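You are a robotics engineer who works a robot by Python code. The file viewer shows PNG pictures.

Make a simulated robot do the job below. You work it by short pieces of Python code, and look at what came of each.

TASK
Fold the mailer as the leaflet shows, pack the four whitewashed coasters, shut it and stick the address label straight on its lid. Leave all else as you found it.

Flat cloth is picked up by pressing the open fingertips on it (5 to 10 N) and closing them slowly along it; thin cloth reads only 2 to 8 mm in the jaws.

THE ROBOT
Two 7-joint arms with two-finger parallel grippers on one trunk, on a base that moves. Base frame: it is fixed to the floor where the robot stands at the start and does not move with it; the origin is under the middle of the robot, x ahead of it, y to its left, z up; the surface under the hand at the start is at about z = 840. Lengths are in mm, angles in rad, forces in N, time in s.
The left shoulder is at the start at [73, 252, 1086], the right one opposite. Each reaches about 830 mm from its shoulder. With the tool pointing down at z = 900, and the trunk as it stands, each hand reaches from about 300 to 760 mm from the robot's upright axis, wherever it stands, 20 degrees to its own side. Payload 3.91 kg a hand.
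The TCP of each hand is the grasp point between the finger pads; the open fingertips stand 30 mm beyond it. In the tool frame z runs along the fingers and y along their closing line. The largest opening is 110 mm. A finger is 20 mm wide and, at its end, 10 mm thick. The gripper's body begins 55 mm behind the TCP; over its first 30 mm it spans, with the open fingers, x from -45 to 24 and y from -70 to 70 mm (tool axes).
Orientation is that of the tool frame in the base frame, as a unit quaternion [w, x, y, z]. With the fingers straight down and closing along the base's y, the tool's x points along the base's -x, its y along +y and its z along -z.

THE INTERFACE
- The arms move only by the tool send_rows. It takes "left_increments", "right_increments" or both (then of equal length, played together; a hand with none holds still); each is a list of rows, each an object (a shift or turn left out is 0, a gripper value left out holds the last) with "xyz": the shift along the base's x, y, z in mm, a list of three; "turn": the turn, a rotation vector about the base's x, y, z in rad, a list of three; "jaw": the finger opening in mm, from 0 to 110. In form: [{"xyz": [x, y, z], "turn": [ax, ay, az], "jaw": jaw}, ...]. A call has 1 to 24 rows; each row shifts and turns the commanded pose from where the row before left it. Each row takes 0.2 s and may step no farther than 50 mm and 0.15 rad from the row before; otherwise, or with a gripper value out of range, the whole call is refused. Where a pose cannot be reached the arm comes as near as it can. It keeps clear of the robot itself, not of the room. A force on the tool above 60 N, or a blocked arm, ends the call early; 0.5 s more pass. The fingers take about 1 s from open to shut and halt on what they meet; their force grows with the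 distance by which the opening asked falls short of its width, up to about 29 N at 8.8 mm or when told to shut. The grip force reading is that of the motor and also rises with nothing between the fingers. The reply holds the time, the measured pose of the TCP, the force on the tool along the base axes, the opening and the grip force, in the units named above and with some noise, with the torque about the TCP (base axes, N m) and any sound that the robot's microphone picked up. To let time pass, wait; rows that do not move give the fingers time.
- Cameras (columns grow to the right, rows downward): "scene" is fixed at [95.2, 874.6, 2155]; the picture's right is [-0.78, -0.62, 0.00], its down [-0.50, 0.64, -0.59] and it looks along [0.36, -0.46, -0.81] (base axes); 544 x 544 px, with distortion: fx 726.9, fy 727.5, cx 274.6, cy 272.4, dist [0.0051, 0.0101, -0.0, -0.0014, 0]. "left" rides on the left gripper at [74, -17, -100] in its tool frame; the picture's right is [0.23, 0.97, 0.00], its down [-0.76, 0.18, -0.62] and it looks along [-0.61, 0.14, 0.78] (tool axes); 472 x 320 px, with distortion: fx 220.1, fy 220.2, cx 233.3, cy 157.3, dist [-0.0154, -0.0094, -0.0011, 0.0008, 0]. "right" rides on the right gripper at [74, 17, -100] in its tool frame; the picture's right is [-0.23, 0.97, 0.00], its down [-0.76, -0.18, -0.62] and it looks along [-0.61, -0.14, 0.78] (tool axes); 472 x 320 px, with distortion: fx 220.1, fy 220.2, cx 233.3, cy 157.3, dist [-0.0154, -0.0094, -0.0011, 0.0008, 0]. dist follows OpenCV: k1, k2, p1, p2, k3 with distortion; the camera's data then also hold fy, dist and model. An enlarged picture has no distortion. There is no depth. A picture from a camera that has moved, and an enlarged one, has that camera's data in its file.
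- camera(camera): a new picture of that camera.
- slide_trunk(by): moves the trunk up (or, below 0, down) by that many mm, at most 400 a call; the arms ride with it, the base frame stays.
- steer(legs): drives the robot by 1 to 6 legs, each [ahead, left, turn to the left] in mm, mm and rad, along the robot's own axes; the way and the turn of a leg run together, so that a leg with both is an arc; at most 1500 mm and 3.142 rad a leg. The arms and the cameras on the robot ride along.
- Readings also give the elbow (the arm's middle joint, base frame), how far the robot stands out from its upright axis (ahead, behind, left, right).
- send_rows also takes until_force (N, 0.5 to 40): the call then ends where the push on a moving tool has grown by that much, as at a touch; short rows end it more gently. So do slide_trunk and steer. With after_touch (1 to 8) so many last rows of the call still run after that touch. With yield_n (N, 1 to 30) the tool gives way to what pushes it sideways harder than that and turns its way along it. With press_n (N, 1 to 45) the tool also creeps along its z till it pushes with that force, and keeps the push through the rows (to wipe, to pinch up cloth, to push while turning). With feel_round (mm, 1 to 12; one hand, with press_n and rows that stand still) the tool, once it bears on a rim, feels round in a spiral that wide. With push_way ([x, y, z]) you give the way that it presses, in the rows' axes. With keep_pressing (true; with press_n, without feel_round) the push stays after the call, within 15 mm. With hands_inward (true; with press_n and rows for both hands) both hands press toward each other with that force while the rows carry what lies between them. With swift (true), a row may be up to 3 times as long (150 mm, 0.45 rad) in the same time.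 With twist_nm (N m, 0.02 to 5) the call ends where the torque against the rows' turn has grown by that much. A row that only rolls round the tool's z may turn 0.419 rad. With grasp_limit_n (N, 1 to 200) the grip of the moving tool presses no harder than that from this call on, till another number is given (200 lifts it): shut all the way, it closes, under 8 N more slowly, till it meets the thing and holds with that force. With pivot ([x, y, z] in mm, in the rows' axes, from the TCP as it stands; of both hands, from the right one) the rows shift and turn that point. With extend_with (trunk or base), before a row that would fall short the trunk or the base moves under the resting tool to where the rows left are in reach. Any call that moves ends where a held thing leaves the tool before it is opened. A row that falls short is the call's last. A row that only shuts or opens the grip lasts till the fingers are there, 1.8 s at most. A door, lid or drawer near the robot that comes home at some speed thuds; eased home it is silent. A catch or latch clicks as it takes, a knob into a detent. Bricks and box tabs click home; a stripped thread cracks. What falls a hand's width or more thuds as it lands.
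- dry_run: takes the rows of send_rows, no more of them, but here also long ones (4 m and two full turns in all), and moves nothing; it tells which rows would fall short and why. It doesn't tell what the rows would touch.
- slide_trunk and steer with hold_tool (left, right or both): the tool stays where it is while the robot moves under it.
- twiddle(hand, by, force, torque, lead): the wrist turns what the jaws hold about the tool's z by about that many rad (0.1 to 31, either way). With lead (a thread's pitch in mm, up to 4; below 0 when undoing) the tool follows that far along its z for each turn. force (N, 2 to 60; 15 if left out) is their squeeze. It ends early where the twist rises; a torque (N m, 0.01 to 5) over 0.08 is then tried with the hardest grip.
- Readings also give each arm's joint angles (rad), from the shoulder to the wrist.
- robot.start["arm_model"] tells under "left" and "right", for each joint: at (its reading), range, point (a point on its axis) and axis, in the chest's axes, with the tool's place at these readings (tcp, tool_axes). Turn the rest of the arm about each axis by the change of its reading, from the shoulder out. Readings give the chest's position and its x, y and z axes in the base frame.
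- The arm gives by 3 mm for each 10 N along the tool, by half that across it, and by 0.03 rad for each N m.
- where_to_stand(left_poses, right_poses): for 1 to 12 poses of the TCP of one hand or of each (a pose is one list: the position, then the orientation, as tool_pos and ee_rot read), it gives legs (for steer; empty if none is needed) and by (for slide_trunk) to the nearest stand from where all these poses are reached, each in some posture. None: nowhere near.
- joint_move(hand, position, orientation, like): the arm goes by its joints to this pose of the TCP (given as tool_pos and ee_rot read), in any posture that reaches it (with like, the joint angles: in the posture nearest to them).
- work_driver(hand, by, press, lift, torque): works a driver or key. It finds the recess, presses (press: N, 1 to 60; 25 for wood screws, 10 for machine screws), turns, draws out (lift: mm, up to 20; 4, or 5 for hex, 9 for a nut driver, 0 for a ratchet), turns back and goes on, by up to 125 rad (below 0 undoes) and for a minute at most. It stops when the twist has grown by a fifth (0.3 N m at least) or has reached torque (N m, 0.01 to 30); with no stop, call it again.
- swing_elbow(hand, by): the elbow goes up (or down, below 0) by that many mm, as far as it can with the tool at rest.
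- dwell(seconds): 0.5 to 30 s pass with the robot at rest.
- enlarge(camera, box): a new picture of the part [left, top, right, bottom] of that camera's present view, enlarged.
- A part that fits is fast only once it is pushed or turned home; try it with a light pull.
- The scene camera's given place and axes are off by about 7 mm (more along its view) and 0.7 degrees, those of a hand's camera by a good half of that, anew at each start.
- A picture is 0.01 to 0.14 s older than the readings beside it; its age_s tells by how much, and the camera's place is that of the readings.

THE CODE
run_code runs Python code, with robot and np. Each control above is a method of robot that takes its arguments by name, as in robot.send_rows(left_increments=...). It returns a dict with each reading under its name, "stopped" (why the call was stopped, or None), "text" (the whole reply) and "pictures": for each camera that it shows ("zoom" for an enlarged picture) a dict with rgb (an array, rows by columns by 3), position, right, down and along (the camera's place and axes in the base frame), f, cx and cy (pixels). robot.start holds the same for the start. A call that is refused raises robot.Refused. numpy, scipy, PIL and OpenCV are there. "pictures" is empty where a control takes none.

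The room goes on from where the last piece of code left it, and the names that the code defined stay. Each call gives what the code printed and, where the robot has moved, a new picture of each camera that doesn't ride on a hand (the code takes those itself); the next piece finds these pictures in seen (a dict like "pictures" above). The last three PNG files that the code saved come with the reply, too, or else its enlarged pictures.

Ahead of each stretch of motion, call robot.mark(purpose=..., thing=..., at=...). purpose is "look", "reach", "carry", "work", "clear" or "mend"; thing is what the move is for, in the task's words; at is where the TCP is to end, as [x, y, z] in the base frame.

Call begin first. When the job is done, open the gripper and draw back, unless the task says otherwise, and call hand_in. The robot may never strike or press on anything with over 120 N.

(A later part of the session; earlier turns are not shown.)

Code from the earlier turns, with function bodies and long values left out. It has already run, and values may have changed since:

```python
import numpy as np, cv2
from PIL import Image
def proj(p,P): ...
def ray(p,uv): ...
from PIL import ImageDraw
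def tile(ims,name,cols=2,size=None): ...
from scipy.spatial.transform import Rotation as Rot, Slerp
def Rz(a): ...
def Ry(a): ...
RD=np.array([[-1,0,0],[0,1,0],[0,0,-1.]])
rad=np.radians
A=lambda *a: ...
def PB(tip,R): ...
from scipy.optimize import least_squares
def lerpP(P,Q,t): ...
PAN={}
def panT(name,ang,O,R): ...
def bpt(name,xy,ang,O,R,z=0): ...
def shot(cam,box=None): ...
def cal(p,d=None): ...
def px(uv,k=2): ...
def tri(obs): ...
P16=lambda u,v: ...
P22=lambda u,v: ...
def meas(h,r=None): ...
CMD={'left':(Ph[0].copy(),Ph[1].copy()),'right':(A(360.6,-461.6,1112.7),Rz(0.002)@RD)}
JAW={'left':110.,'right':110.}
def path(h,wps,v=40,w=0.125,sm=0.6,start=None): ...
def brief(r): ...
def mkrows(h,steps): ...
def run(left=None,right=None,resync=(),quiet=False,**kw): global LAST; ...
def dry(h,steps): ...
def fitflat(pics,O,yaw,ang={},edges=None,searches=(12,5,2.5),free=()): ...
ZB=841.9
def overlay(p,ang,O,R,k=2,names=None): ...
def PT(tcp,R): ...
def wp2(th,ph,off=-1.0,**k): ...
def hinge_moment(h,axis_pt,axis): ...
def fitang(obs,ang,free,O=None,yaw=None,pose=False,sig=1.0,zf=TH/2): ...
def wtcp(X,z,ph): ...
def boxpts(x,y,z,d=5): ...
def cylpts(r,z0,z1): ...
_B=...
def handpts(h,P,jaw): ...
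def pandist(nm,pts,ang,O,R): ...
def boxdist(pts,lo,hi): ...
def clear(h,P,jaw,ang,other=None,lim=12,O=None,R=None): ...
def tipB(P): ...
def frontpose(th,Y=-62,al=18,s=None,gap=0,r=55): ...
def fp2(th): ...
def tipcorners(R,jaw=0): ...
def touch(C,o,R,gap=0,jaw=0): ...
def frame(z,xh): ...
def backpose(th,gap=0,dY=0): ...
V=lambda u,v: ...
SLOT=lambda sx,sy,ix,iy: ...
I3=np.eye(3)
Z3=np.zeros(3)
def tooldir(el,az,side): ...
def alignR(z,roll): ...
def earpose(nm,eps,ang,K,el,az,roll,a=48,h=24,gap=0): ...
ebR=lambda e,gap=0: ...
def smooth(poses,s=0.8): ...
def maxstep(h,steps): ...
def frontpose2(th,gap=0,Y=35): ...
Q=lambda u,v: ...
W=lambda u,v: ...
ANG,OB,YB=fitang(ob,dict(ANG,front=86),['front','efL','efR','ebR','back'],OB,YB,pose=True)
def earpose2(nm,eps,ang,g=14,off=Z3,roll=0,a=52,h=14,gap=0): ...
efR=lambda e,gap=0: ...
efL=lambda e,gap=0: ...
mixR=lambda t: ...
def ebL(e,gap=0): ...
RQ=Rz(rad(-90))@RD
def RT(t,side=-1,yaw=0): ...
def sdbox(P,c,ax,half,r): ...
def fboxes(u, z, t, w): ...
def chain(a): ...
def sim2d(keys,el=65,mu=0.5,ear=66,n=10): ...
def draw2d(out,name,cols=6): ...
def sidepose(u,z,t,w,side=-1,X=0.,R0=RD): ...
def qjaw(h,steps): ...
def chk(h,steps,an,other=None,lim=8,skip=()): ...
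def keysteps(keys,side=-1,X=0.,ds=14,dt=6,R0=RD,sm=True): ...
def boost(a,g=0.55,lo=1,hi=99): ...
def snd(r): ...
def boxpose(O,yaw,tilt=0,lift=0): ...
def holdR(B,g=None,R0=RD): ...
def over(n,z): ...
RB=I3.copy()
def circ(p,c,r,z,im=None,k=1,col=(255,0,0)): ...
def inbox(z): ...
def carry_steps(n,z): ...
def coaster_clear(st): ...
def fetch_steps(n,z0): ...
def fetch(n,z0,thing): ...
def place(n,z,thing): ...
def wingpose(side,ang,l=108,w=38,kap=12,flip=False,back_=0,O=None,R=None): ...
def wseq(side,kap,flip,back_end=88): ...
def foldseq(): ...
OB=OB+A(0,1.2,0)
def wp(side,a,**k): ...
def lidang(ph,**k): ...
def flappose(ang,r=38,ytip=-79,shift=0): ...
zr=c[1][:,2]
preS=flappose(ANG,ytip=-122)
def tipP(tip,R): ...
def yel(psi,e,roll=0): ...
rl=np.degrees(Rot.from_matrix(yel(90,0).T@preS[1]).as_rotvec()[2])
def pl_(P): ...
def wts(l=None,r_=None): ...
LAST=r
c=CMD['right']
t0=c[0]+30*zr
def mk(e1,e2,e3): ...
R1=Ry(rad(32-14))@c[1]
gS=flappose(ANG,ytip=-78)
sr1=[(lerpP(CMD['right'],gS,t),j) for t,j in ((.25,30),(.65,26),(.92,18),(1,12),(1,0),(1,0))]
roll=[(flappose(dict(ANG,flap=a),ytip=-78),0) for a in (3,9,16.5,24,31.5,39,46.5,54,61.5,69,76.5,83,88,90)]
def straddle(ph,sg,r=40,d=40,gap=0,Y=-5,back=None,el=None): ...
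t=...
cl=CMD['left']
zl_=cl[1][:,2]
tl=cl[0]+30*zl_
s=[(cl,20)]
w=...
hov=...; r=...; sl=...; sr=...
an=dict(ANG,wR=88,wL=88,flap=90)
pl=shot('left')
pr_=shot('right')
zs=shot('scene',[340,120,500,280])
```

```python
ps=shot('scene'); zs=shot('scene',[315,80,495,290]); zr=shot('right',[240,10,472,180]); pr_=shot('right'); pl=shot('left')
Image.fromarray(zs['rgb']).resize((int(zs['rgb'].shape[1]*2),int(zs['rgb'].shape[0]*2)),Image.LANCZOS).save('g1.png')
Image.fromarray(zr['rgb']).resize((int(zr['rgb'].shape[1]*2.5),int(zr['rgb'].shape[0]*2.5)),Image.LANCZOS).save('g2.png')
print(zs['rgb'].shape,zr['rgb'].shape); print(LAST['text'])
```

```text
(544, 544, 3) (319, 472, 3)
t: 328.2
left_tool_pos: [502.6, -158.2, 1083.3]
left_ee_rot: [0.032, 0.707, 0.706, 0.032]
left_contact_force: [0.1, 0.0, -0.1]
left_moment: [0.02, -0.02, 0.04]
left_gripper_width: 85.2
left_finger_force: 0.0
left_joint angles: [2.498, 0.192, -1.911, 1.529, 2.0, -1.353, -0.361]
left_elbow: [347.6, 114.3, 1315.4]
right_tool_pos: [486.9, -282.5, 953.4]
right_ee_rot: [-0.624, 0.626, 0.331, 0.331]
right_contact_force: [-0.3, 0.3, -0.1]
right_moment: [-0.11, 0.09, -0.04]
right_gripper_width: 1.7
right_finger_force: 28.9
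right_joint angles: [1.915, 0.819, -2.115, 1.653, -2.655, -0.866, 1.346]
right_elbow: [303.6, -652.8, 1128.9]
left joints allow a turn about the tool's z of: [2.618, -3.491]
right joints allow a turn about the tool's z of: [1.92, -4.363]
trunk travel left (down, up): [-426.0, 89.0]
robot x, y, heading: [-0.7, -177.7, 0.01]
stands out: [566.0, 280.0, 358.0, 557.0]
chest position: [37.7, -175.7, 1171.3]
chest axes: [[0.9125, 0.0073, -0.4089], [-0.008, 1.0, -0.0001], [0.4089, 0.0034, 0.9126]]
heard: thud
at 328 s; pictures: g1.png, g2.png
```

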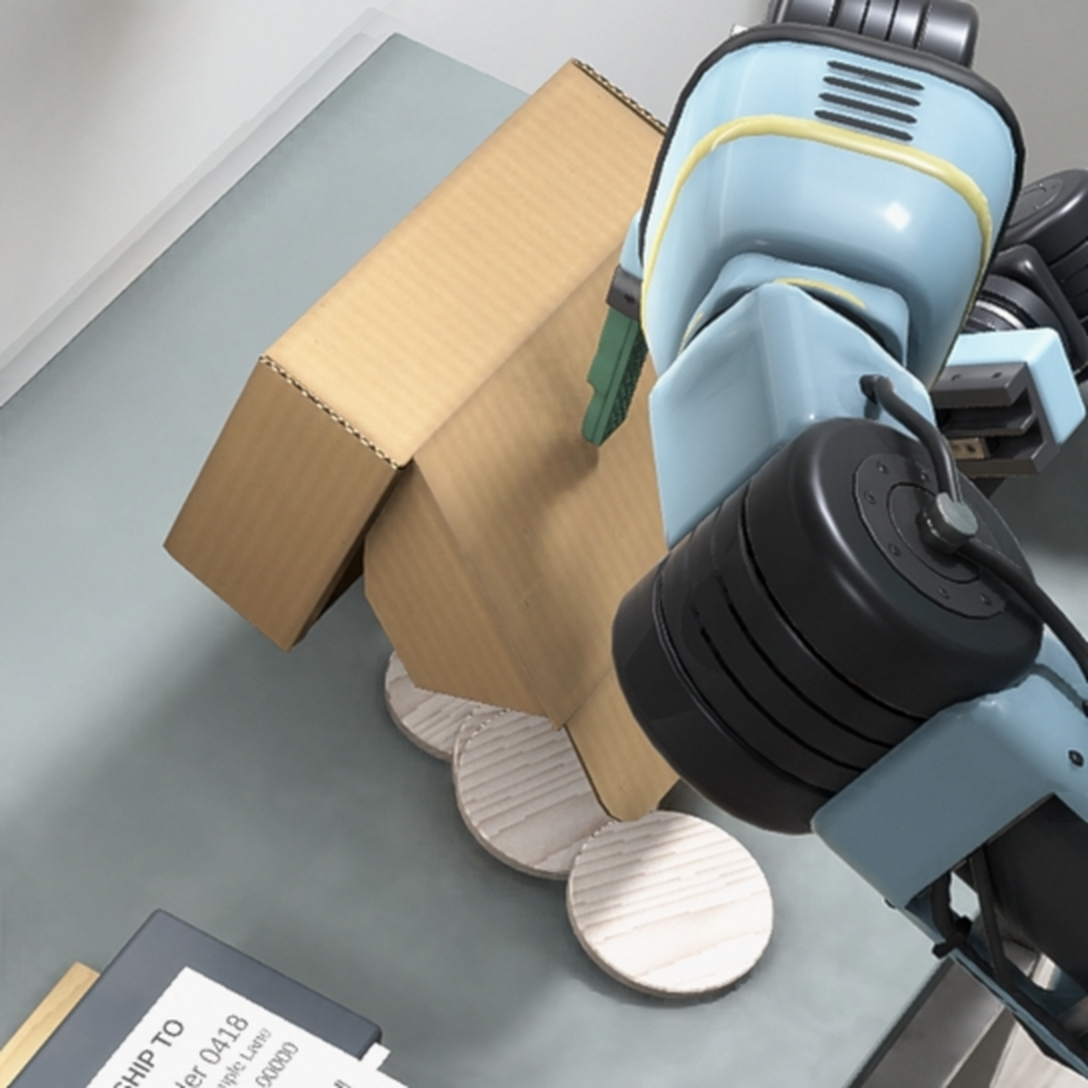

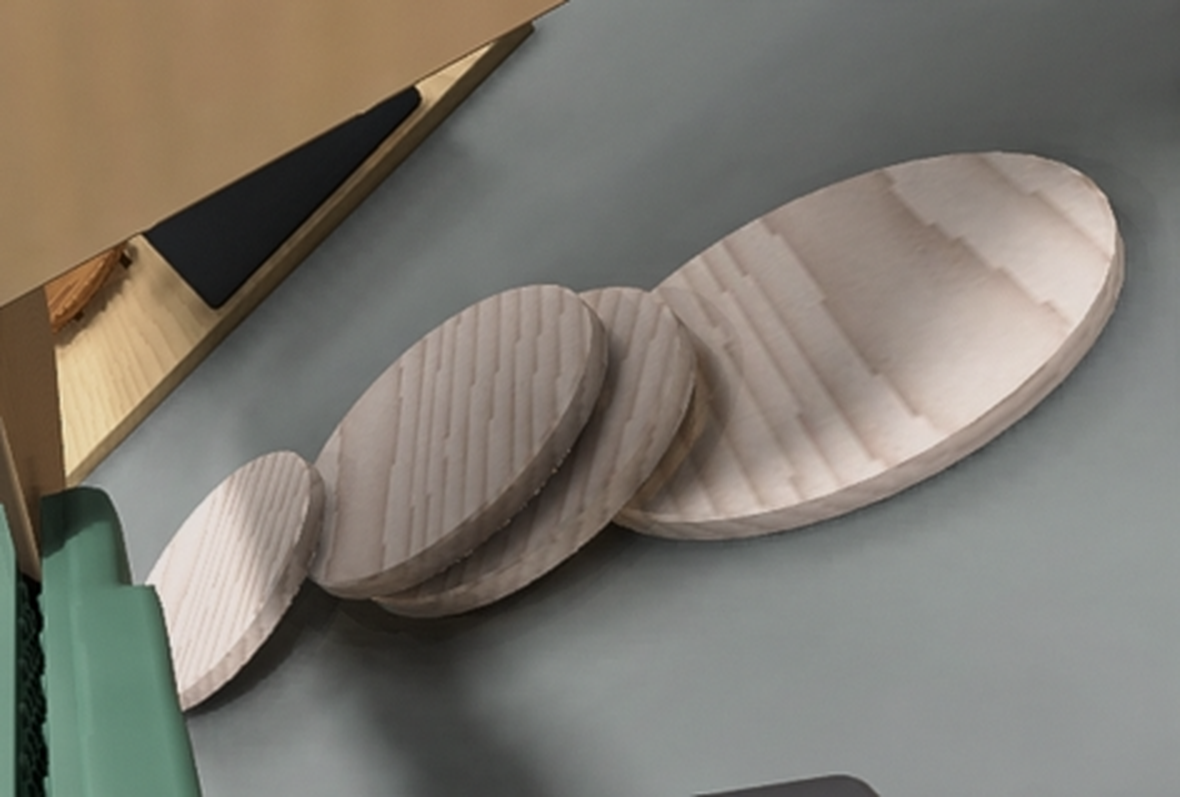

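```python
def box_from_hand(P,ang,r=38,ytip=-78):
    Rf,tf=panT('flap',ang,Z3,I3); z=A(0,1,0); x=A(-1,0,0); Rg=Rf@np.c_[x,np.cross(z,x),z]; pg=Rf@A(268+r,ytip-30,0)+tf
    R=P[1]@Rg.T; return P[0]-R@pg,R
obs=[(zs,'sL',(69.8,114),px((262,356)),-1.25),(zs,'sL',(69.8,181.7),px((400,468)),-1.25),(zs,'sL',(-69.8,114),px((163,545)),-1.25),(zs,'sL',(-69.8,182),px((290,650)),-1.25),(zs,'sR',(69.8,-114),px((573,58)),-1.25),
(zs,'lid',(137,101.3),px((413,457)),-1.25),(zs,'lid',(268,101.3),px((558,730)),-1.25),(zs,'wL',(241,160.7),px((415,685)),0),(zs,'wL',(194.5,160.7),px((365,590)),0),
(pl,'lid',(137,101.3),px((942,68)),-1.25),(pl,'flap',(268,-96.5),px((430,355)),-1.25)]
PR=meas('right')
def un(x):
    an=dict(ANG,flap=x[0],lid=x[1],back=x[2],wL=x[3],wR=x[3]); O,R=box_from_hand(PR,an,38+x[4],-78+x[5]); D=Rot.from_rotvec(x[6:9]).as_matrix()
    return an,PR[0]+D@(O-PR[0]),D@R
def f(x):
    an,O,R=un(x); r=[(x[2]-89)/2,x[4]/2,x[5]/2,*(x[6:9]/0.03)]
    for p,nm,xy,uv,zf in obs:
        q=cal(p); P=bpt(nm,xy,an,O,R,zf)[0]; r+=list((proj(q,P)[0]-uv)/q['f']*np.dot(P-q['position'],q['along'])/1.5)
    return np.array(r)
so=least_squares(f,[5,40,89,50,0,0,0,0,0]); print(so.x.round(2),so.fun.round(1))
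an,O_,R_=un(so.x); print(O_.round(0),Rot.from_matrix(R_).as_euler('zyx',degrees=True).round(1))
tile([overlay(zs,an,O_,R_,k=1.7),overlay(pl,an,O_,R_)],'g3.png')
print('left',clear('left',meas('left'),85,an,lim=40,O=O_,R=R_))
for nm in ('front','sL','wL','base'): print(nm,bpt(nm,PAN[nm][3],an,O_,R_,0).round(0).min(0),bpt(nm,PAN[nm][3],an,O_,R_,0).round(0).max(0))
```

```text
[ 3.91 32.72 91.56 86.92  1.45 -0.42 -0.01  0.02  0.  ] [ 1.3  0.7 -0.2 -0.3  0.6  0.1  0.7  1.  -0.3  0.4 -0.1  1.1 -1.   0.3  1.  -0.9  0.  -0.3 -0.  -1.3  0.1 -0.4 -0.1  0.5  0.4  0.8 -0.9 -0.5]
[ 677. -173. 1043.] [179.8 -73.4 179.2]
left {'f:back': 31.7, 'f:lid': 7.9}
front [ 633. -283.  951.] [696. -64. 979.]
sL [590. -62. 955.] [ 696.  -60. 1107.]
wL [513. -72. 967.] [ 605.  -69. 1084.]
base [ 657. -286.  977.] [ 696.  -60. 1109.]
at 328 s; pictures: g3.png
```

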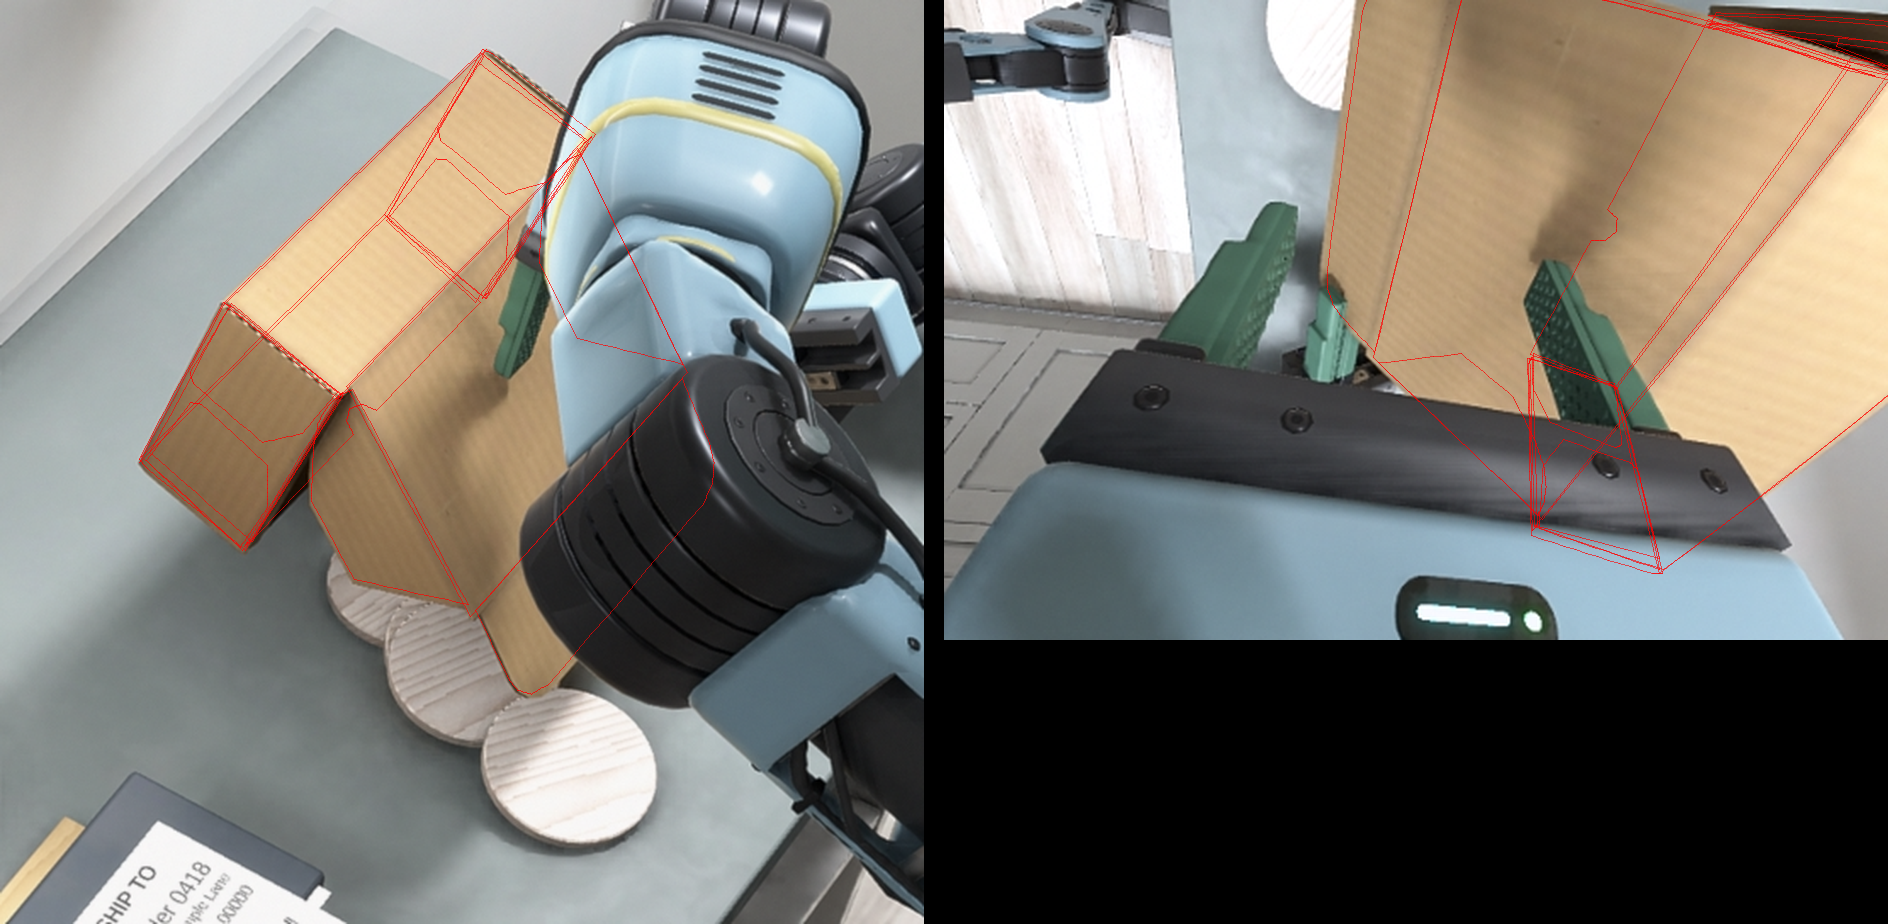

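```python
ZRc=zr; ZSc=zs
AN1=dict(an); RG=38+so.x[4]; YT=-78+so.x[5]
def hand_from_box(ang,O,R,shift=0,out=0):
    Rp,tp=panT('flap',ang,O,R); z=A(0,1,0); x=A(-1,0,0)
    return Rp@A(268+RG,YT-30-out,-shift)+tp,Rp@np.c_[x,np.cross(z,x),z]
# dry run of the same motion relative to the robot, before the drive
c=CMD['right']; tgt=hand_from_box(AN1,A(530,-230,ZB+25),I3)
print(tgt[0].round(0),Rot.from_matrix(tgt[1]@c[1].T).as_rotvec().round(2))
sr=path('right',[((tgt[0]*0.6+c[0]*0.4+A(0,-10,15),lerpP(c,tgt,.45)[1]),0),(tgt,0)],sm=0.6,w=0.11)
dry('right',sr)
for P,j in sr[::3]:
    O2,R2=box_from_hand(P,AN1,RG,YT); pts=np.vstack([bpt(nm,PAN[nm][3],AN1,O2,R2,0) for nm in PAN]); print(pts.min(0).round(0),pts.max(0).round(0))
```

```text
[ 498. -338. 1075.] [0.   1.88 0.  ]
right 19 rows: right hand would fall short: row 17, 18 (row 17: joint 3, 7 at its end (1 is at the shoulder); short by 5.0 mm and 0.105 rad; another posture of the arm reaches the last pose; with extend_with the robot looks for a place from which the rows are in reach)
[ 474. -288.  939.] [ 697.  -64. 1109.]
[ 471. -304.  941.] [ 702.  -80. 1086.]
[ 471. -321.  915.] [ 722.  -97. 1069.]
[ 471. -331.  886.] [ 719. -107. 1046.]
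[ 474. -335.  862.] [ 691. -111. 1064.]
[ 479. -339.  856.] [ 645. -115. 1081.]
[ 455. -342.  867.] [ 600. -118. 1093.]
at 328 s; pictures: scene
```

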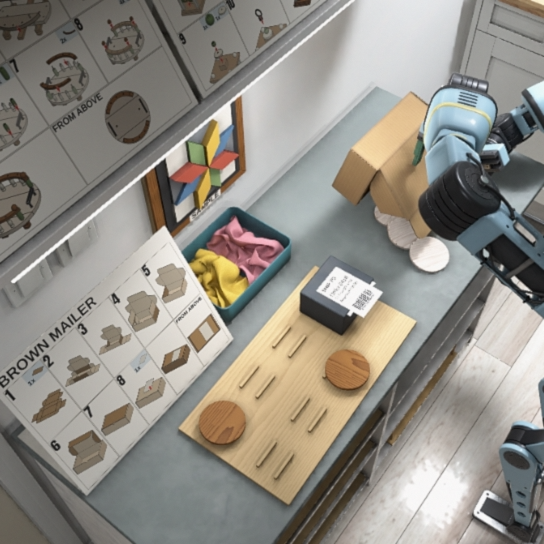

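```python
for x_,y_,yw in ((530,-230,0),(530,-180,0),(530,-280,0),(490,-230,0),(570,-230,0),(530,-230,12),(530,-230,-12),(530,-230,-20),(570,-280,-10)):
    tgt=hand_from_box(AN1,A(x_,y_,ZB+8),Rz(rad(yw))); over_=(tgt[0],tgt[1]@Rz(0.06))
    sr=path('right',[((tgt[0]*0.6+c[0]*0.4+A(0,-10,30),lerpP(c,tgt,.45)[1]),0),(tgt,0)],sm=0.6,w=0.11)+[(over_,0)]
    print(x_,y_,yw,len(sr),robot.dry_run(right_increments=mkrows('right',sr))['text'][:135])
```

```text
530 -230 0 20 right hand would fall short: row 17, 18, 20 (row 17: joint 3, 7 at its end (1 is at the shoulder); short by 3.0 mm and 0.087 rad; anoth
530 -180 0 20 right hand would fall short: row 18 (row 18: joint 3, 7 at its end (1 is at the shoulder); short by 2.0 mm and 0.087 rad; another postu
530 -280 0 20 right hand would fall short: row 16, 17, 18, 20 (row 16: joint 3, 7 at its end (1 is at the shoulder); short by 4.0 mm and 0.07 rad; an
490 -230 0 20 right hand would fall short: row 17, 18 (row 17: joint 3, 7 at its end (1 is at the shoulder); short by 2.0 mm and 0.07 rad; another po
570 -230 0 20 right hand would fall short: row 17, 18, 20 (row 17: joint 3, 7 at its end (1 is at the shoulder); short by 3.0 mm and 0.105 rad; anoth
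530 -230 12 20 right hand would fall short: row 16, 17, 18, 20 (row 16: joint 3, 7 at its end (1 is at the shoulder); short by 4.0 mm and 0.105 rad; a
530 -230 -12 20 every row is in reach
530 -230 -20 20 every row is in reach
570 -280 -10 20 right hand would fall short: row 17, 18 (row 17: joint 3, 7 at its end (1 is at the shoulder); short by 3.0 mm and 0.07 rad; another po
at 328 s; pictures: scene
```

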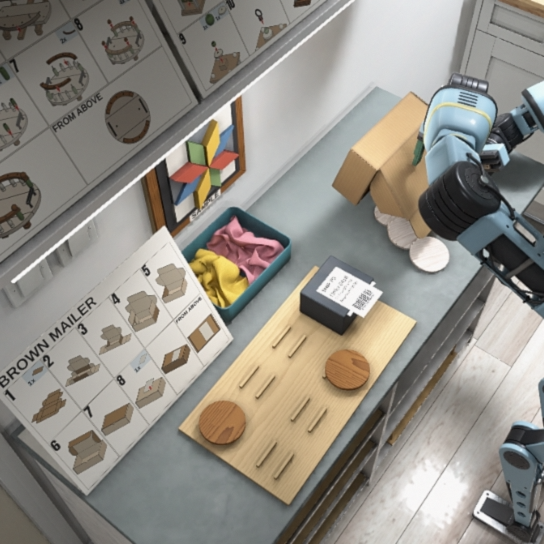

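```python
robot.mark(purpose='mend',thing='mailer: bring it over free counter to set it upright',at=[487,-463,953])
b={h:meas(h) for h in ('left','right')}; x0=np.array(LAST['robot x, y, heading'])
r=robot.steer(legs=[[0,-180,0]]); LAST=r; print(r['stopped'],r['robot x, y, heading'],snd(r))
for h in ('left','right'): print(h,(meas(h)[0]-b[h][0]).round(1)); CMD[h]=meas(h)
brief(r)
c=CMD['right']; OB=A(530,-410,ZB); YB=rad(-14); RB=Rz(YB)
tgt=hand_from_box(AN1,OB+A(0,0,14),RB)
sr=path('right',[((tgt[0]*0.6+c[0]*0.4+A(0,-10,32),lerpP(c,tgt,.45)[1]),0),(tgt,0)],sm=0.6,w=0.11)
view=(A(520,-150,1075),RD)
sl=qjaw('left',path('left',[((CMD['left'][0]+A(-15,40,45),CMD['left'][1]),90,30),(view,104,30)],sm=0.6,w=0.13))
for i,(P,j) in enumerate(sr):
    O2,R2=box_from_hand(P,AN1,RG,YT); pts=np.vstack([bpt(nm,PAN[nm][3],AN1,O2,R2,0) for nm in PAN]); k=min(i,len(sl)-1)
    print(i,pts[:,2].min().round(0),pts[:,1].max().round(0),clear('left',sl[k][0],sl[k][1],AN1,other=(P,2),lim=25,O=O2,R=R2),end='; ')
n=max(len(sl),len(sr)); sl+=[sl[-1]]*(n-len(sl)); sr+=[sr[-1]]*(n-len(sr))
print(n,robot.dry_run(left_increments=mkrows('left',sl),right_increments=mkrows('right',sr))['text'])
```

```text
None [2.5, -356.0, 0.013] []
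left [   2.4 -180.4   -0.6]
right [   1.3 -178.8    0. ]
t 331.0 stopped None
l pos [ 505.  -338.6 1082.7] dcmd [0. 0. 0.] drot 0.000 F [-0.6, -0.3, 0.5] M [-0.03, -0.01, 0.02] jaw 85.2 grip 0.1
r pos [ 488.2 -461.3  953.4] dcmd [0. 0. 0.] drot 0.000 F [-0.2, -0.3, -0.4] M [-0.11, 0.11, 0.0] jaw 1.7 grip 28.7
0 941.0 -243.0 {'f:lid': 13.0}; 1 952.0 -248.0 {}; 2 949.0 -254.0 {}; 3 946.0 -260.0 {}; 4 940.0 -265.0 {}; 5 932.0 -271.0 {}; 6 924.0 -276.0 {}; 7 918.0 -281.0 {}; 8 908.0 -284.0 {}; 9 895.0 -285.0 {}; 10 882.0 -286.0 {}; 11 871.0 -286.0 {}; 12 863.0 -286.0 {}; 13 856.0 -286.0 {}; 14 852.0 -286.0 {}; 15 851.0 -286.0 {}; 16 851.0 -285.0 {}; 17 854.0 -285.0 {}; 18 856.0 -284.0 {}; 19 every row is in reach
at 331 s; pictures: scene
```

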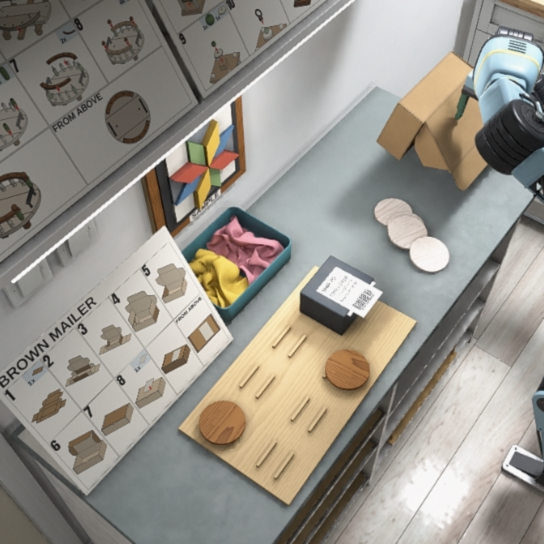

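```python
ZSd=shot('scene',[366,188,458,280]); Image.fromarray(ZSd['rgb']).resize((1088,1088),Image.LANCZOS).save('g4.png')
```

```text
at 331 s; pictures: g4.png
```

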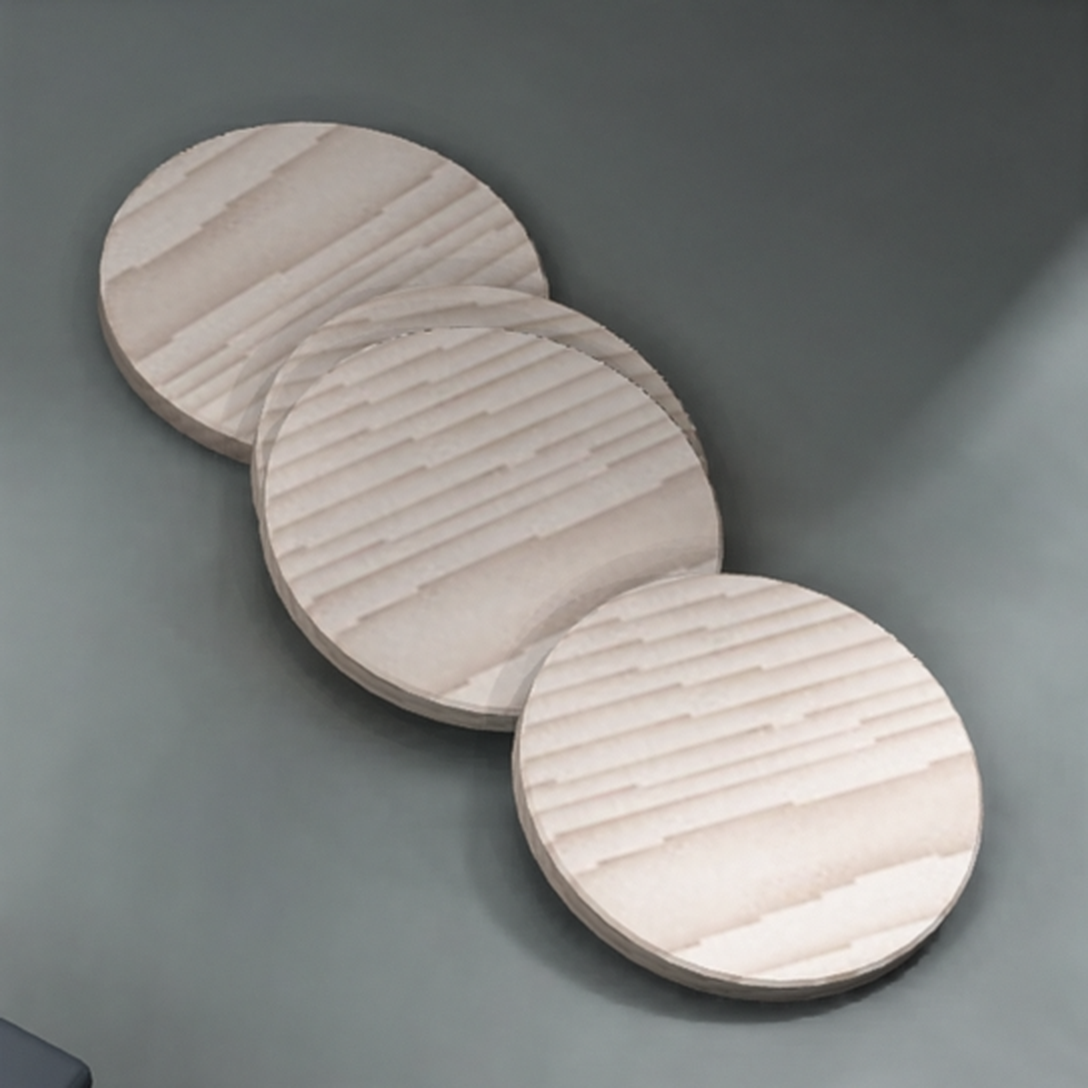

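```python
RIM={'A':([(522,745),(545,658),(600,603),(700,573),(800,585),(900,640),(965,725),(980,810),(955,900),(890,960),(790,985),(690,965),(590,900),(535,820)],[(150,580),(190,515),(240,468),(285,451),(308,470),(310,520),(290,580),(245,650),(195,692)]),
'B':([(266,490),(285,420),(350,355),(450,327),(550,340),(650,400),(708,480),(720,540),(480,708),(390,680),(310,615),(273,550)],[(315,465),(360,398),(430,335),(500,294),(550,285),(585,310),(590,365),(560,430),(490,505),(410,560),(350,585),(322,565)]),
'C':([(254,450),(275,380),(330,322),(430,287),(530,293),(620,340),(690,420)],[(585,290),(630,288),(670,310),(694,360),(680,425),(630,495),(560,550),(480,592),(420,603)]),
'D':([(102,270),(125,200),(200,143),(300,122),(400,138),(490,190),(540,260),(125,350),(180,405),(245,443)],[(655,290),(740,228),(860,178),(980,153),(1060,162),(1110,205),(1112,265),(1060,345),(960,425),(840,488),(720,520),(640,518)])}
def fitdisc(views,c0,rad_=43.4):
    def f(x):
        n=A(x[3],x[4],1); n/=np.linalg.norm(n); r=[]
        for p,uv in views:
            q=cal(p); d=ray(q,uv); t=((x[:3]-q['position'])@n)/(d@n); P=q['position']+d*t[:,None]; r+=list(np.linalg.norm(P-x[:3],axis=1)-rad_)
        return np.array(r)
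    s=least_squares(f,[*c0,0,0],loss='soft_l1'); n=A(s.x[3],s.x[4],1); return s.x[:3],n/np.linalg.norm(n),np.abs(s.fun).mean()
DISC={}
for k,c0 in (('A',(450,-150,855)),('B',(530,-160,865)),('C',(545,-170,857)),('D',(600,-180,849))):
    cc,n,e=fitdisc([(ZSd,np.array([px(u) for u in RIM[k][0]])),(ZRc,np.array([px(u,2.5) for u in RIM[k][1]]))],c0); DISC[k]=(cc,n)
    print(k,cc.round(1),n.round(3),'tilt %.1f'%np.degrees(np.arccos(n[2])),round(e,2))
```

```text
A [ 462.1 -124.5  855. ] [-0.179  0.026  0.983] tilt 10.4 1.21
B [ 533.6 -144.8  859.6] [-0.102  0.048  0.994] tilt 6.5 0.8
C [ 543.7 -160.6  854.9] [-0.057 -0.042  0.997] tilt 4.1 0.55
D [ 595.5 -184.2  847.3] [-0.016 -0.011  1.   ] tilt 1.1 0.77
at 331 s; pictures: none, as the robot has not moved
```

```python
PIT=24
def discgrip(cc,n,yaw=-22,pit=None,up=0.6,dl=2.0,th=8.):
    "tool pose whose lowest pad corners meet the rim at the underside's level"
    pit=PIT if pit is None else pit
    y=A(-np.sin(rad(yaw)),np.cos(rad(yaw)),0); y=y-n*(y@n); y/=np.linalg.norm(y); F=np.c_[np.cross(y,n),y,n]
    R=F@Ry(rad(-pit))@RD; corner=cc-n*(th-up)-F[:,0]*dl
    return corner-R@A(9.5,0,30),R
for k in DISC: DISC[k]=(DISC[k][0]+A(0,0,1.3),DISC[k][1])
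gA=discgrip(*DISC['A']); print(gA[1][:,2].round(2),gA[1][:,0].round(2))
preA=(gA[0]+A(-12,5,75),gA[1])
sl=qjaw('left',path('left',[((CMD['left'][0]+A(-15,50,35),CMD['left'][1]),90,26),((preA[0]+A(0,-10,70),lerpP(CMD['left'],preA,.8)[1]),104,30),(preA,104,22)],sm=0.6,w=0.13))
sr=path('right',[((tgt[0]*0.6+c[0]*0.4+A(0,-10,36),lerpP(c,tgt,.45)[1]),0),(tgt,0)],sm=0.6,w=0.11)
n=max(len(sl),len(sr)); sl+=[sl[-1]]*(n-len(sl)); sr+=[sr[-1]]*(n-len(sr)); print(maxstep('left',sl),maxstep('right',sr))
for i,(P,j) in enumerate(sr):
    O2,R2=box_from_hand(P,AN1,RG,YT); cc=clear('left',sl[i][0],sl[i][1],AN1,other=(P,2),lim=25,O=O2,R=R2)
    if cc: print(i,cc)
t=robot.dry_run(left_increments=mkrows('left',sl),right_increments=mkrows('right',sr))['text']; print(t)
for pit in (18,24,30):
    print(pit,[{k:v for k,v in clear('left',discgrip(OB+RB@A(X,12,z),A(0,0,1),-14,pit),j,AN1,other=(hand_from_box(AN1,OB,RB),2),lim=25).items() if k not in('f:base','counter')} for X,z,j in ((0,9.3,100),(-8,9.3,100),(-14,45,88),(-22,82,88),(-70,95,88))])
```

```text
[ 0.53 -0.17 -0.83] [-0.76  0.33 -0.56]
(np.float64(23.1), np.float64(0.122), 19) (np.float64(13.8), np.float64(0.108), 19)
0 {'f:lid': 10.3}
1 {'f:lid': 24.2}
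every row is in reach
18 [{'B:lid': 0.9, 'B:flap': -0.9}, {'B:lid': 7.5, 'B:flap': -0.2}, {'B:lid': -1.2, 'B:flap': -1.1}, {'f:lid': 23.1, 'B:lid': 1.1, 'f:flap': 19.7, 'B:flap': -1.1}, {'f:front': 18.3, 'B:flap': 11.4}]
24 [{'B:lid': 15.3, 'B:flap': -1.2}, {'B:front': 18.4, 'B:lid': 20.8, 'B:flap': -1.0}, {'B:lid': 8.5, 'B:flap': -0.5}, {'B:lid': 3.9, 'B:flap': -0.8}, {'f:front': 18.3, 'B:flap': 23.9}]
30 [{'B:front': 16.1, 'B:flap': 7.3}, {'f:front': 18.1, 'B:front': 9.1, 'B:flap': 13.7}, {'B:lid': 20.9, 'B:flap': 1.7}, {'B:lid': 14.2, 'B:flap': 1.9}, {'f:front': 18.2}]
at 331 s; pictures: scene
```

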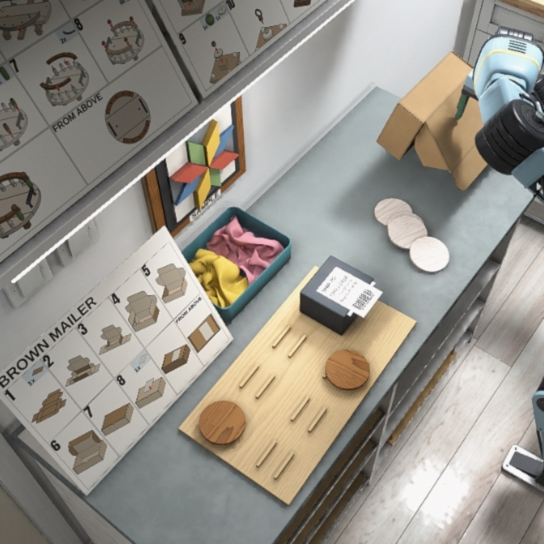

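```python
Bp=_B['left']
for z0 in range(-55,-260,-15):
    m=(Bp[:,2]<=z0)&(Bp[:,2]>z0-15)
    if m.any(): print(z0,Bp[m].min(0)[:2].round(0),Bp[m].max(0)[:2].round(0),end=' | ')
print()
def mincl(X,z,pit,tilt=0,an=None,j=96):
    an=an or AN1; n=RB@A(-np.sin(rad(tilt)),0,np.cos(rad(tilt))); cc=OB+RB@A(X,12,z); P=discgrip(cc,n,-14,pit)
    f,b=handpts('left',P,j); t=np.linspace(0,2*np.pi,24); e1=RB@A(np.cos(rad(tilt)),0,np.sin(rad(tilt))); e2=RB@A(0,1,0)
    rim=cc+44*(np.cos(t)[:,None]*e1+np.sin(t)[:,None]*e2); pts=np.r_[f,b,rim,rim-8*n]
    return [round(pandist(nm,pts,an,OB,RB)) for nm in ('front','lid','flap')]
for pit in (32,36,40,45):
    print('pit',pit)
    for z in (9.3,17.3,25.3,33.3,55,80): print('  z',z,[(X,mincl(X,z,pit)) for X in (-15,-5,5,15)])
```

```text
-55 [-45. -54.] [22. 54.] | -70 [-45. -54.] [22. 54.] | -85 [-45. -54.] [97. 54.] | -100 [-45. -54.] [97. 54.] | -115 [-38. -38.] [97. 38.] | -130 [-38. -38.] [38. 38.] | -145 [-56. -56.] [56. 56.] | -160 [-56. -56.] [56. 56.] | -175 [-56. -56.] [56. 56.] | -190 [-56. -56.] [56. 56.] | -205 [-56. -56.] [56. 56.] | -220 [-56. -56.] [56. 56.] | -235 [-56. -56.] [56. 56.] | 
pit 32
  z 9.3 [(-15, [1, 45, 27]), (-5, [9, 37, 19]), (5, [17, 29, 10]), (15, [22, 20, 2])]
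  z 17.3 [(-15, [6, 41, 23]), (-5, [13, 32, 14]), (5, [21, 24, 6]), (15, [26, 16, -1])]
  z 25.3 [(-15, [10, 36, 19]), (-5, [18, 28, 10]), (5, [26, 20, 2]), (15, [31, 11, -1])]
  z 33.3 [(-15, [11, 32, 15]), (-5, [20, 24, 6]), (5, [30, 15, -1]), (15, [38, 7, -1])]
  z 55 [(-15, [13, 21, 13]), (-5, [23, 12, 7]), (5, [33, 4, 2]), (15, [42, 0, -1])]
  z 80 [(-15, [15, 10, 2]), (-5, [25, 2, -1]), (5, [35, 0, -1]), (15, [45, -1, -1])]
pit 36
  z 9.3 [(-15, [0, 53, 41]), (-5, [3, 45, 33]), (5, [10, 37, 25]), (15, [18, 28, 17])]
  z 17.3 [(-15, [3, 49, 37]), (-5, [7, 40, 28]), (5, [15, 32, 20]), (15, [23, 24, 12])]
  z 25.3 [(-15, [10, 44, 32]), (-5, [12, 36, 24]), (5, [20, 28, 16]), (15, [28, 19, 7])]
  z 33.3 [(-15, [11, 40, 27]), (-5, [19, 31, 19]), (5, [25, 23, 11]), (15, [32, 15, 3])]
  z 55 [(-15, [13, 27, 23]), (-5, [23, 19, 13]), (5, [33, 11, 6]), (15, [42, 3, 0])]
  z 80 [(-15, [15, 18, 11]), (-5, [25, 8, 3]), (5, [35, 1, 0]), (15, [45, -1, -1])]
pit 40
  z 9.3 [(-15, [-1, 60, 54]), (-5, [-1, 52, 46]), (5, [3, 43, 39]), (15, [11, 35, 31])]
  z 17.3 [(-15, [2, 55, 49]), (-5, [2, 47, 42]), (5, [8, 39, 34]), (15, [16, 30, 26])]
  z 25.3 [(-15, [7, 51, 44]), (-5, [6, 43, 37]), (5, [14, 34, 29]), (15, [21, 26, 21])]
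  z 33.3 [(-15, [11, 46, 40]), (-5, [14, 38, 32]), (5, [19, 30, 24]), (15, [26, 21, 16])]
  z 55 [(-15, [13, 34, 34]), (-5, [23, 26, 25]), (5, [33, 18, 15]), (15, [42, 9, 5])]
  z 80 [(-15, [15, 23, 19]), (-5, [25, 15, 11]), (5, [35, 5, 3]), (15, [45, -1, 0])]
pit 45
  z 9.3 [(-15, [-1, 68, 70]), (-5, [0, 60, 63]), (5, [0, 52, 55]), (15, [2, 44, 47])]
  z 17.3 [(-15, [-1, 62, 65]), (-5, [0, 56, 58]), (5, [0, 47, 50]), (15, [7, 39, 42])]
  z 25.3 [(-15, [1, 56, 61]), (-5, [1, 50, 53]), (5, [6, 43, 45]), (15, [13, 35, 37])]
  z 33.3 [(-15, [6, 50, 57]), (-5, [8, 43, 48]), (5, [11, 38, 40]), (15, [18, 30, 32])]
  z 55 [(-15, [13, 37, 43]), (-5, [23, 29, 35]), (5, [31, 20, 28]), (15, [35, 14, 21])]
  z 80 [(-15, [15, 23, 27]), (-5, [25, 15, 19]), (5, [35, 6, 11]), (15, [45, -1, 4])]
at 331 s; pictures: none, as the robot has not moved
```

```python
gA=discgrip(*DISC['A'],pit=35,up=-1.2,dl=1.)
preA=(gA[0]+A(-14,6,55),gA[1])
sl=qjaw('left',path('left',[((CMD['left'][0]+A(-20,50,35),CMD['left'][1]),90,26),((preA[0]+A(0,-10,75),lerpP(CMD['left'],preA,.8)[1]),104,30),(preA,104,22)],sm=0.6,w=0.135))
n=max(len(sl),len(sr)); sl+=[sl[-1]]*(n-len(sl)); sr+=[sr[-1]]*(n-len(sr)); print(maxstep('left',sl),maxstep('right',sr))
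for i,(P,j) in enumerate(sr):
    O2,R2=box_from_hand(P,AN1,RG,YT); cc=clear('left',sl[i][0],sl[i][1],AN1,other=(P,2),lim=20,O=O2,R=R2)
    if cc: print(i,cc)
t=robot.dry_run(left_increments=mkrows('left',sl),right_increments=mkrows('right',sr))['text']; print(t)
if 'every row' in t:
    robot.mark(purpose='mend',thing='mailer: turn it upright; spilled coasters',at=list(tgt[0].round(0)))
    r=run(left=sl,right=sr); print(snd(r))
    O2,R2=box_from_hand(meas('right'),AN1,RG,YT)
    pl=shot('left'); pr_=shot('right'); zs=shot('scene',[390,50,544,220])
    tile([overlay(pl,AN1,O2,R2),overlay(pr_,AN1,O2,R2)],'g5.png',cols=1); tile([overlay(zs,AN1,O2,R2,k=2)],'g6.png',cols=1)
```

```text
(np.float64(24.6), np.float64(0.13), 19) (np.float64(13.8), np.float64(0.108), 19)
0 {'f:lid': 11.1}
every row is in reach
t 335.3 stopped None
l pos [ 433.8 -111.7  930.5] dcmd [-1.1  2.5  0.5] drot 0.007 F [-0.3, -0.2, -0.6] M [-0.02, -0.01, 0.03] jaw 104.1 grip 0.0
r pos [ 471.6 -508.2 1065. ] dcmd [-0.7 -0.8  1. ] drot 0.004 F [-1.0, -0.5, -0.4] M [-0.09, 0.06, 0.01] jaw 1.7 grip 28.9
left joints allow a turn about the tool's z of: [4.538, -1.92]
right joints allow a turn about the tool's z of: [0.0, -6.283]
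[]
at 335 s; pictures: scene, g5.png, g6.png
```

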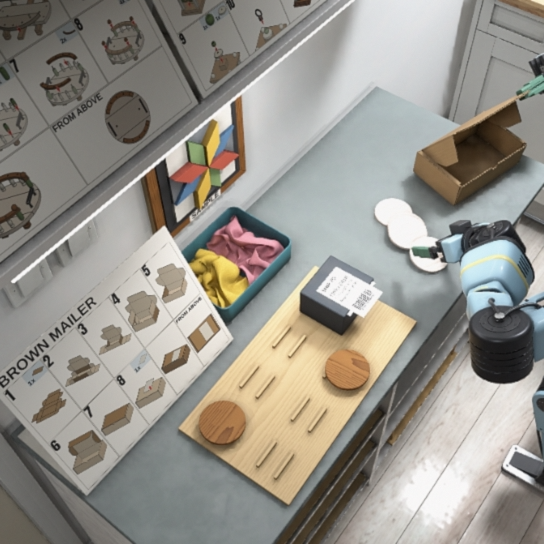

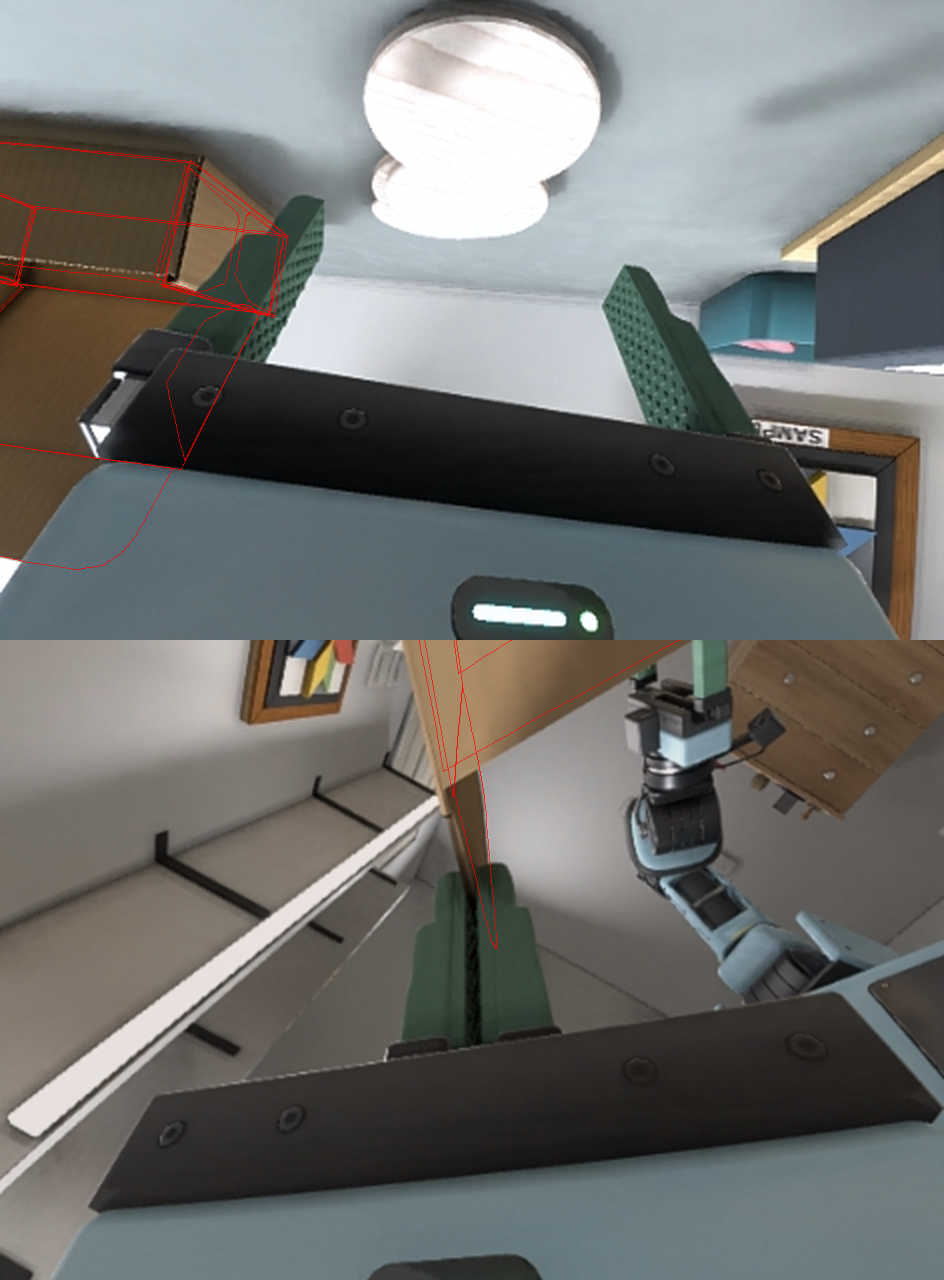

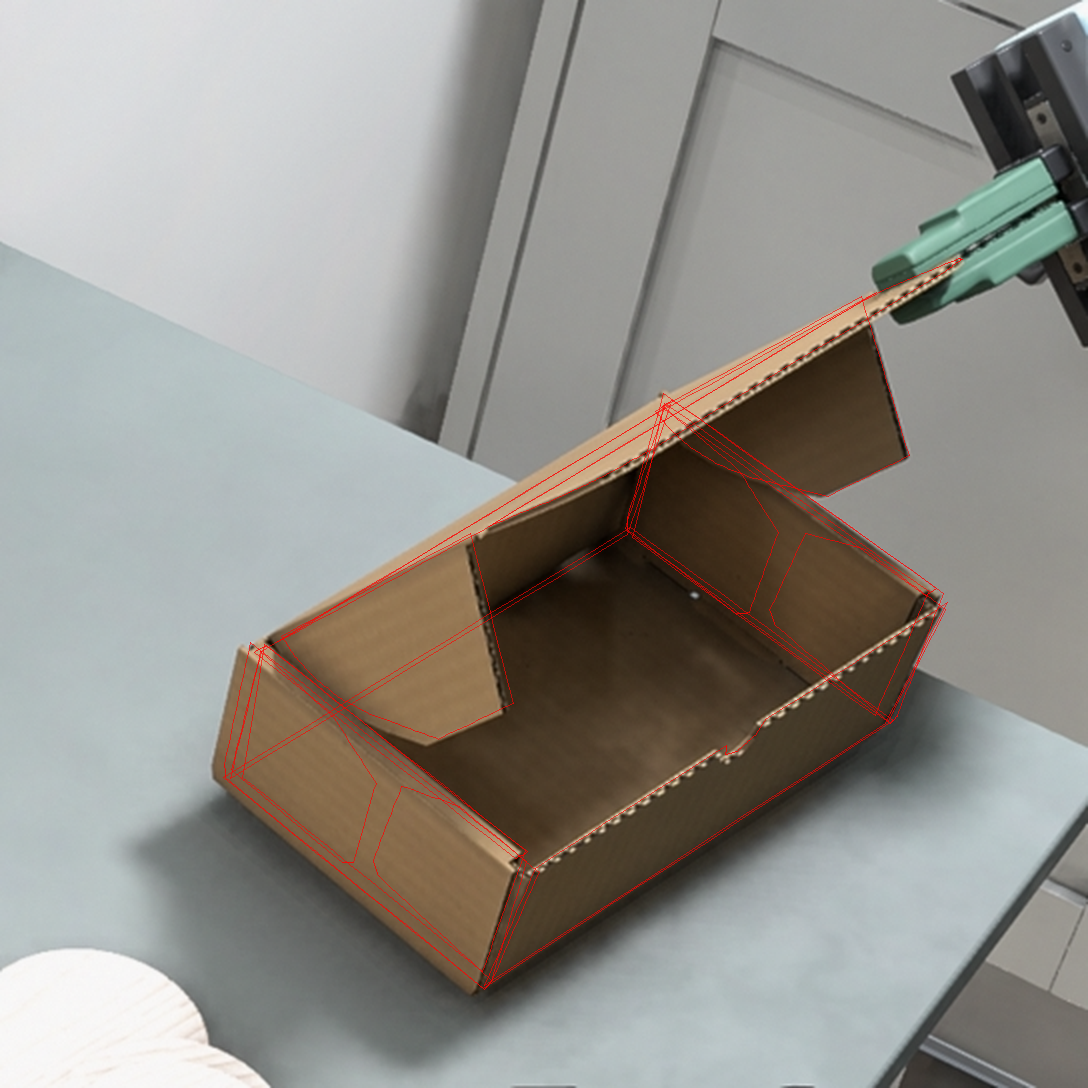

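```python
ZLe=shot('left',[155,0,325,125])
def discpts(cc,n,r=43.4,dz=0):
    e1=np.cross(A(0,1,0),n); e1/=np.linalg.norm(e1); e2=np.cross(n,e1); t=np.linspace(0,2*np.pi,60); return cc-n*dz+r*(np.cos(t)[:,None]*e1+np.sin(t)[:,None]*e2)
def showdiscs(p,keys,k=2.2):
    im=Image.fromarray(p['rgb']).resize((int(p['rgb'].shape[1]*k),int(p['rgb'].shape[0]*k)),Image.LANCZOS); d=ImageDraw.Draw(im)
    for key,col in zip(keys,((255,0,0),(0,160,0),(0,0,255),(200,0,200))):
        for u in (proj(cal(p),discpts(*DISC[key]))+.5)*k: d.ellipse([u[0]-1.5,u[1]-1.5,u[0]+1.5,u[1]+1.5],fill=col)
    return im
showdiscs(ZLe,'ABCD').save('g7.png')
```

```text
at 335 s; pictures: g7.png
```

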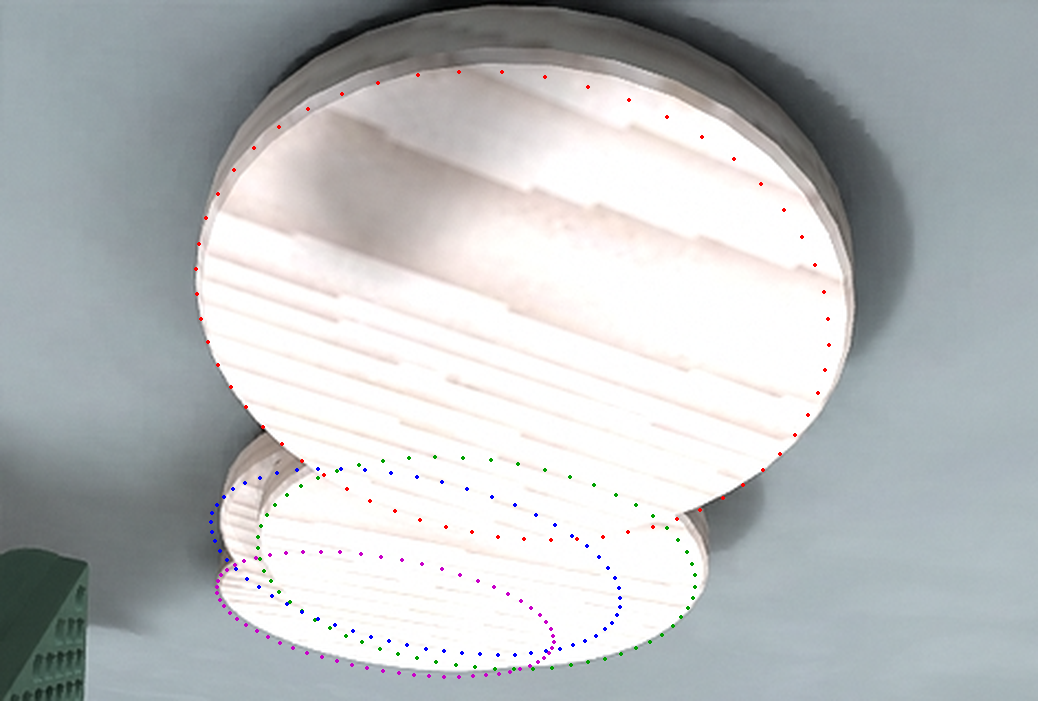

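```python
L3={'A':[(205,270),(220,200),(280,130),(380,80),(500,62),(620,80),(730,135),(810,210),(848,300),(830,400),(760,470),(690,512),(260,420),(215,350)],'B':[(262,520),(275,490),(705,560),(690,620),(600,660),(688,520)],'C':[(222,520),(250,470)],'D':[(220,590),(270,635),(400,670)]}
for k in 'ABCD':
    cc,n,e=fitdisc([(ZSd,np.array([px(u) for u in RIM[k][0]])[::2]),(ZRc,np.array([px(u,2.5) for u in RIM[k][1]])),(ZLe,np.array([px(u,2.2) for u in L3[k]]))],DISC[k][0])
    print(k,cc.round(1),n.round(3),'tilt %.1f'%np.degrees(np.arccos(n[2])),round(e,2)); DISC[k]=(cc,n)
cc,n,e=fitdisc([(ZLe,np.array([px(u,2.2) for u in L3['A']]))],DISC['A'][0],43.0); print('left only',cc.round(1),n.round(3),e)
CMD['left']=(meas('left')[0]+A(0,-.5,0),CMD['left'][1])
gA=discgrip(*DISC['A'],pit=35,up=-1.2,dl=1.)
sl=path('left',[((gA[0]+A(-3,1,14),gA[1]),104,20),(gA,104,8)],sm=0.45)
c=CMD['right']; sr=[((c[0]+A(0,0,-d),c[1]),0) for d in (3,7.5,11.5,14,15.3,15.8)]
print(robot.dry_run(right_increments=mkrows('right',sr))['text'],robot.dry_run(left_increments=mkrows('left',sl))['text']); print(clear('left',gA,104,AN1,lim=30))
```

```text
A [ 462.5 -123.8  854.9] [-0.182  0.024  0.983] tilt 10.6 0.89
B [ 533.5 -144.   859.1] [-0.12   0.041  0.992] tilt 7.3 1.05
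C [ 544.  -160.3  854.2] [-0.074 -0.029  0.997] tilt 4.6 0.73
D [ 595.5 -184.5  847.7] [-0.017 -0.015  1.   ] tilt 1.3 0.64
left only [ 463.9 -125.   848.6] [-0.976  0.218  0.   ] 2.5819787140778296
every row is in reach every row is in reach
{'counter': 2.0}
at 335 s; pictures: scene
```

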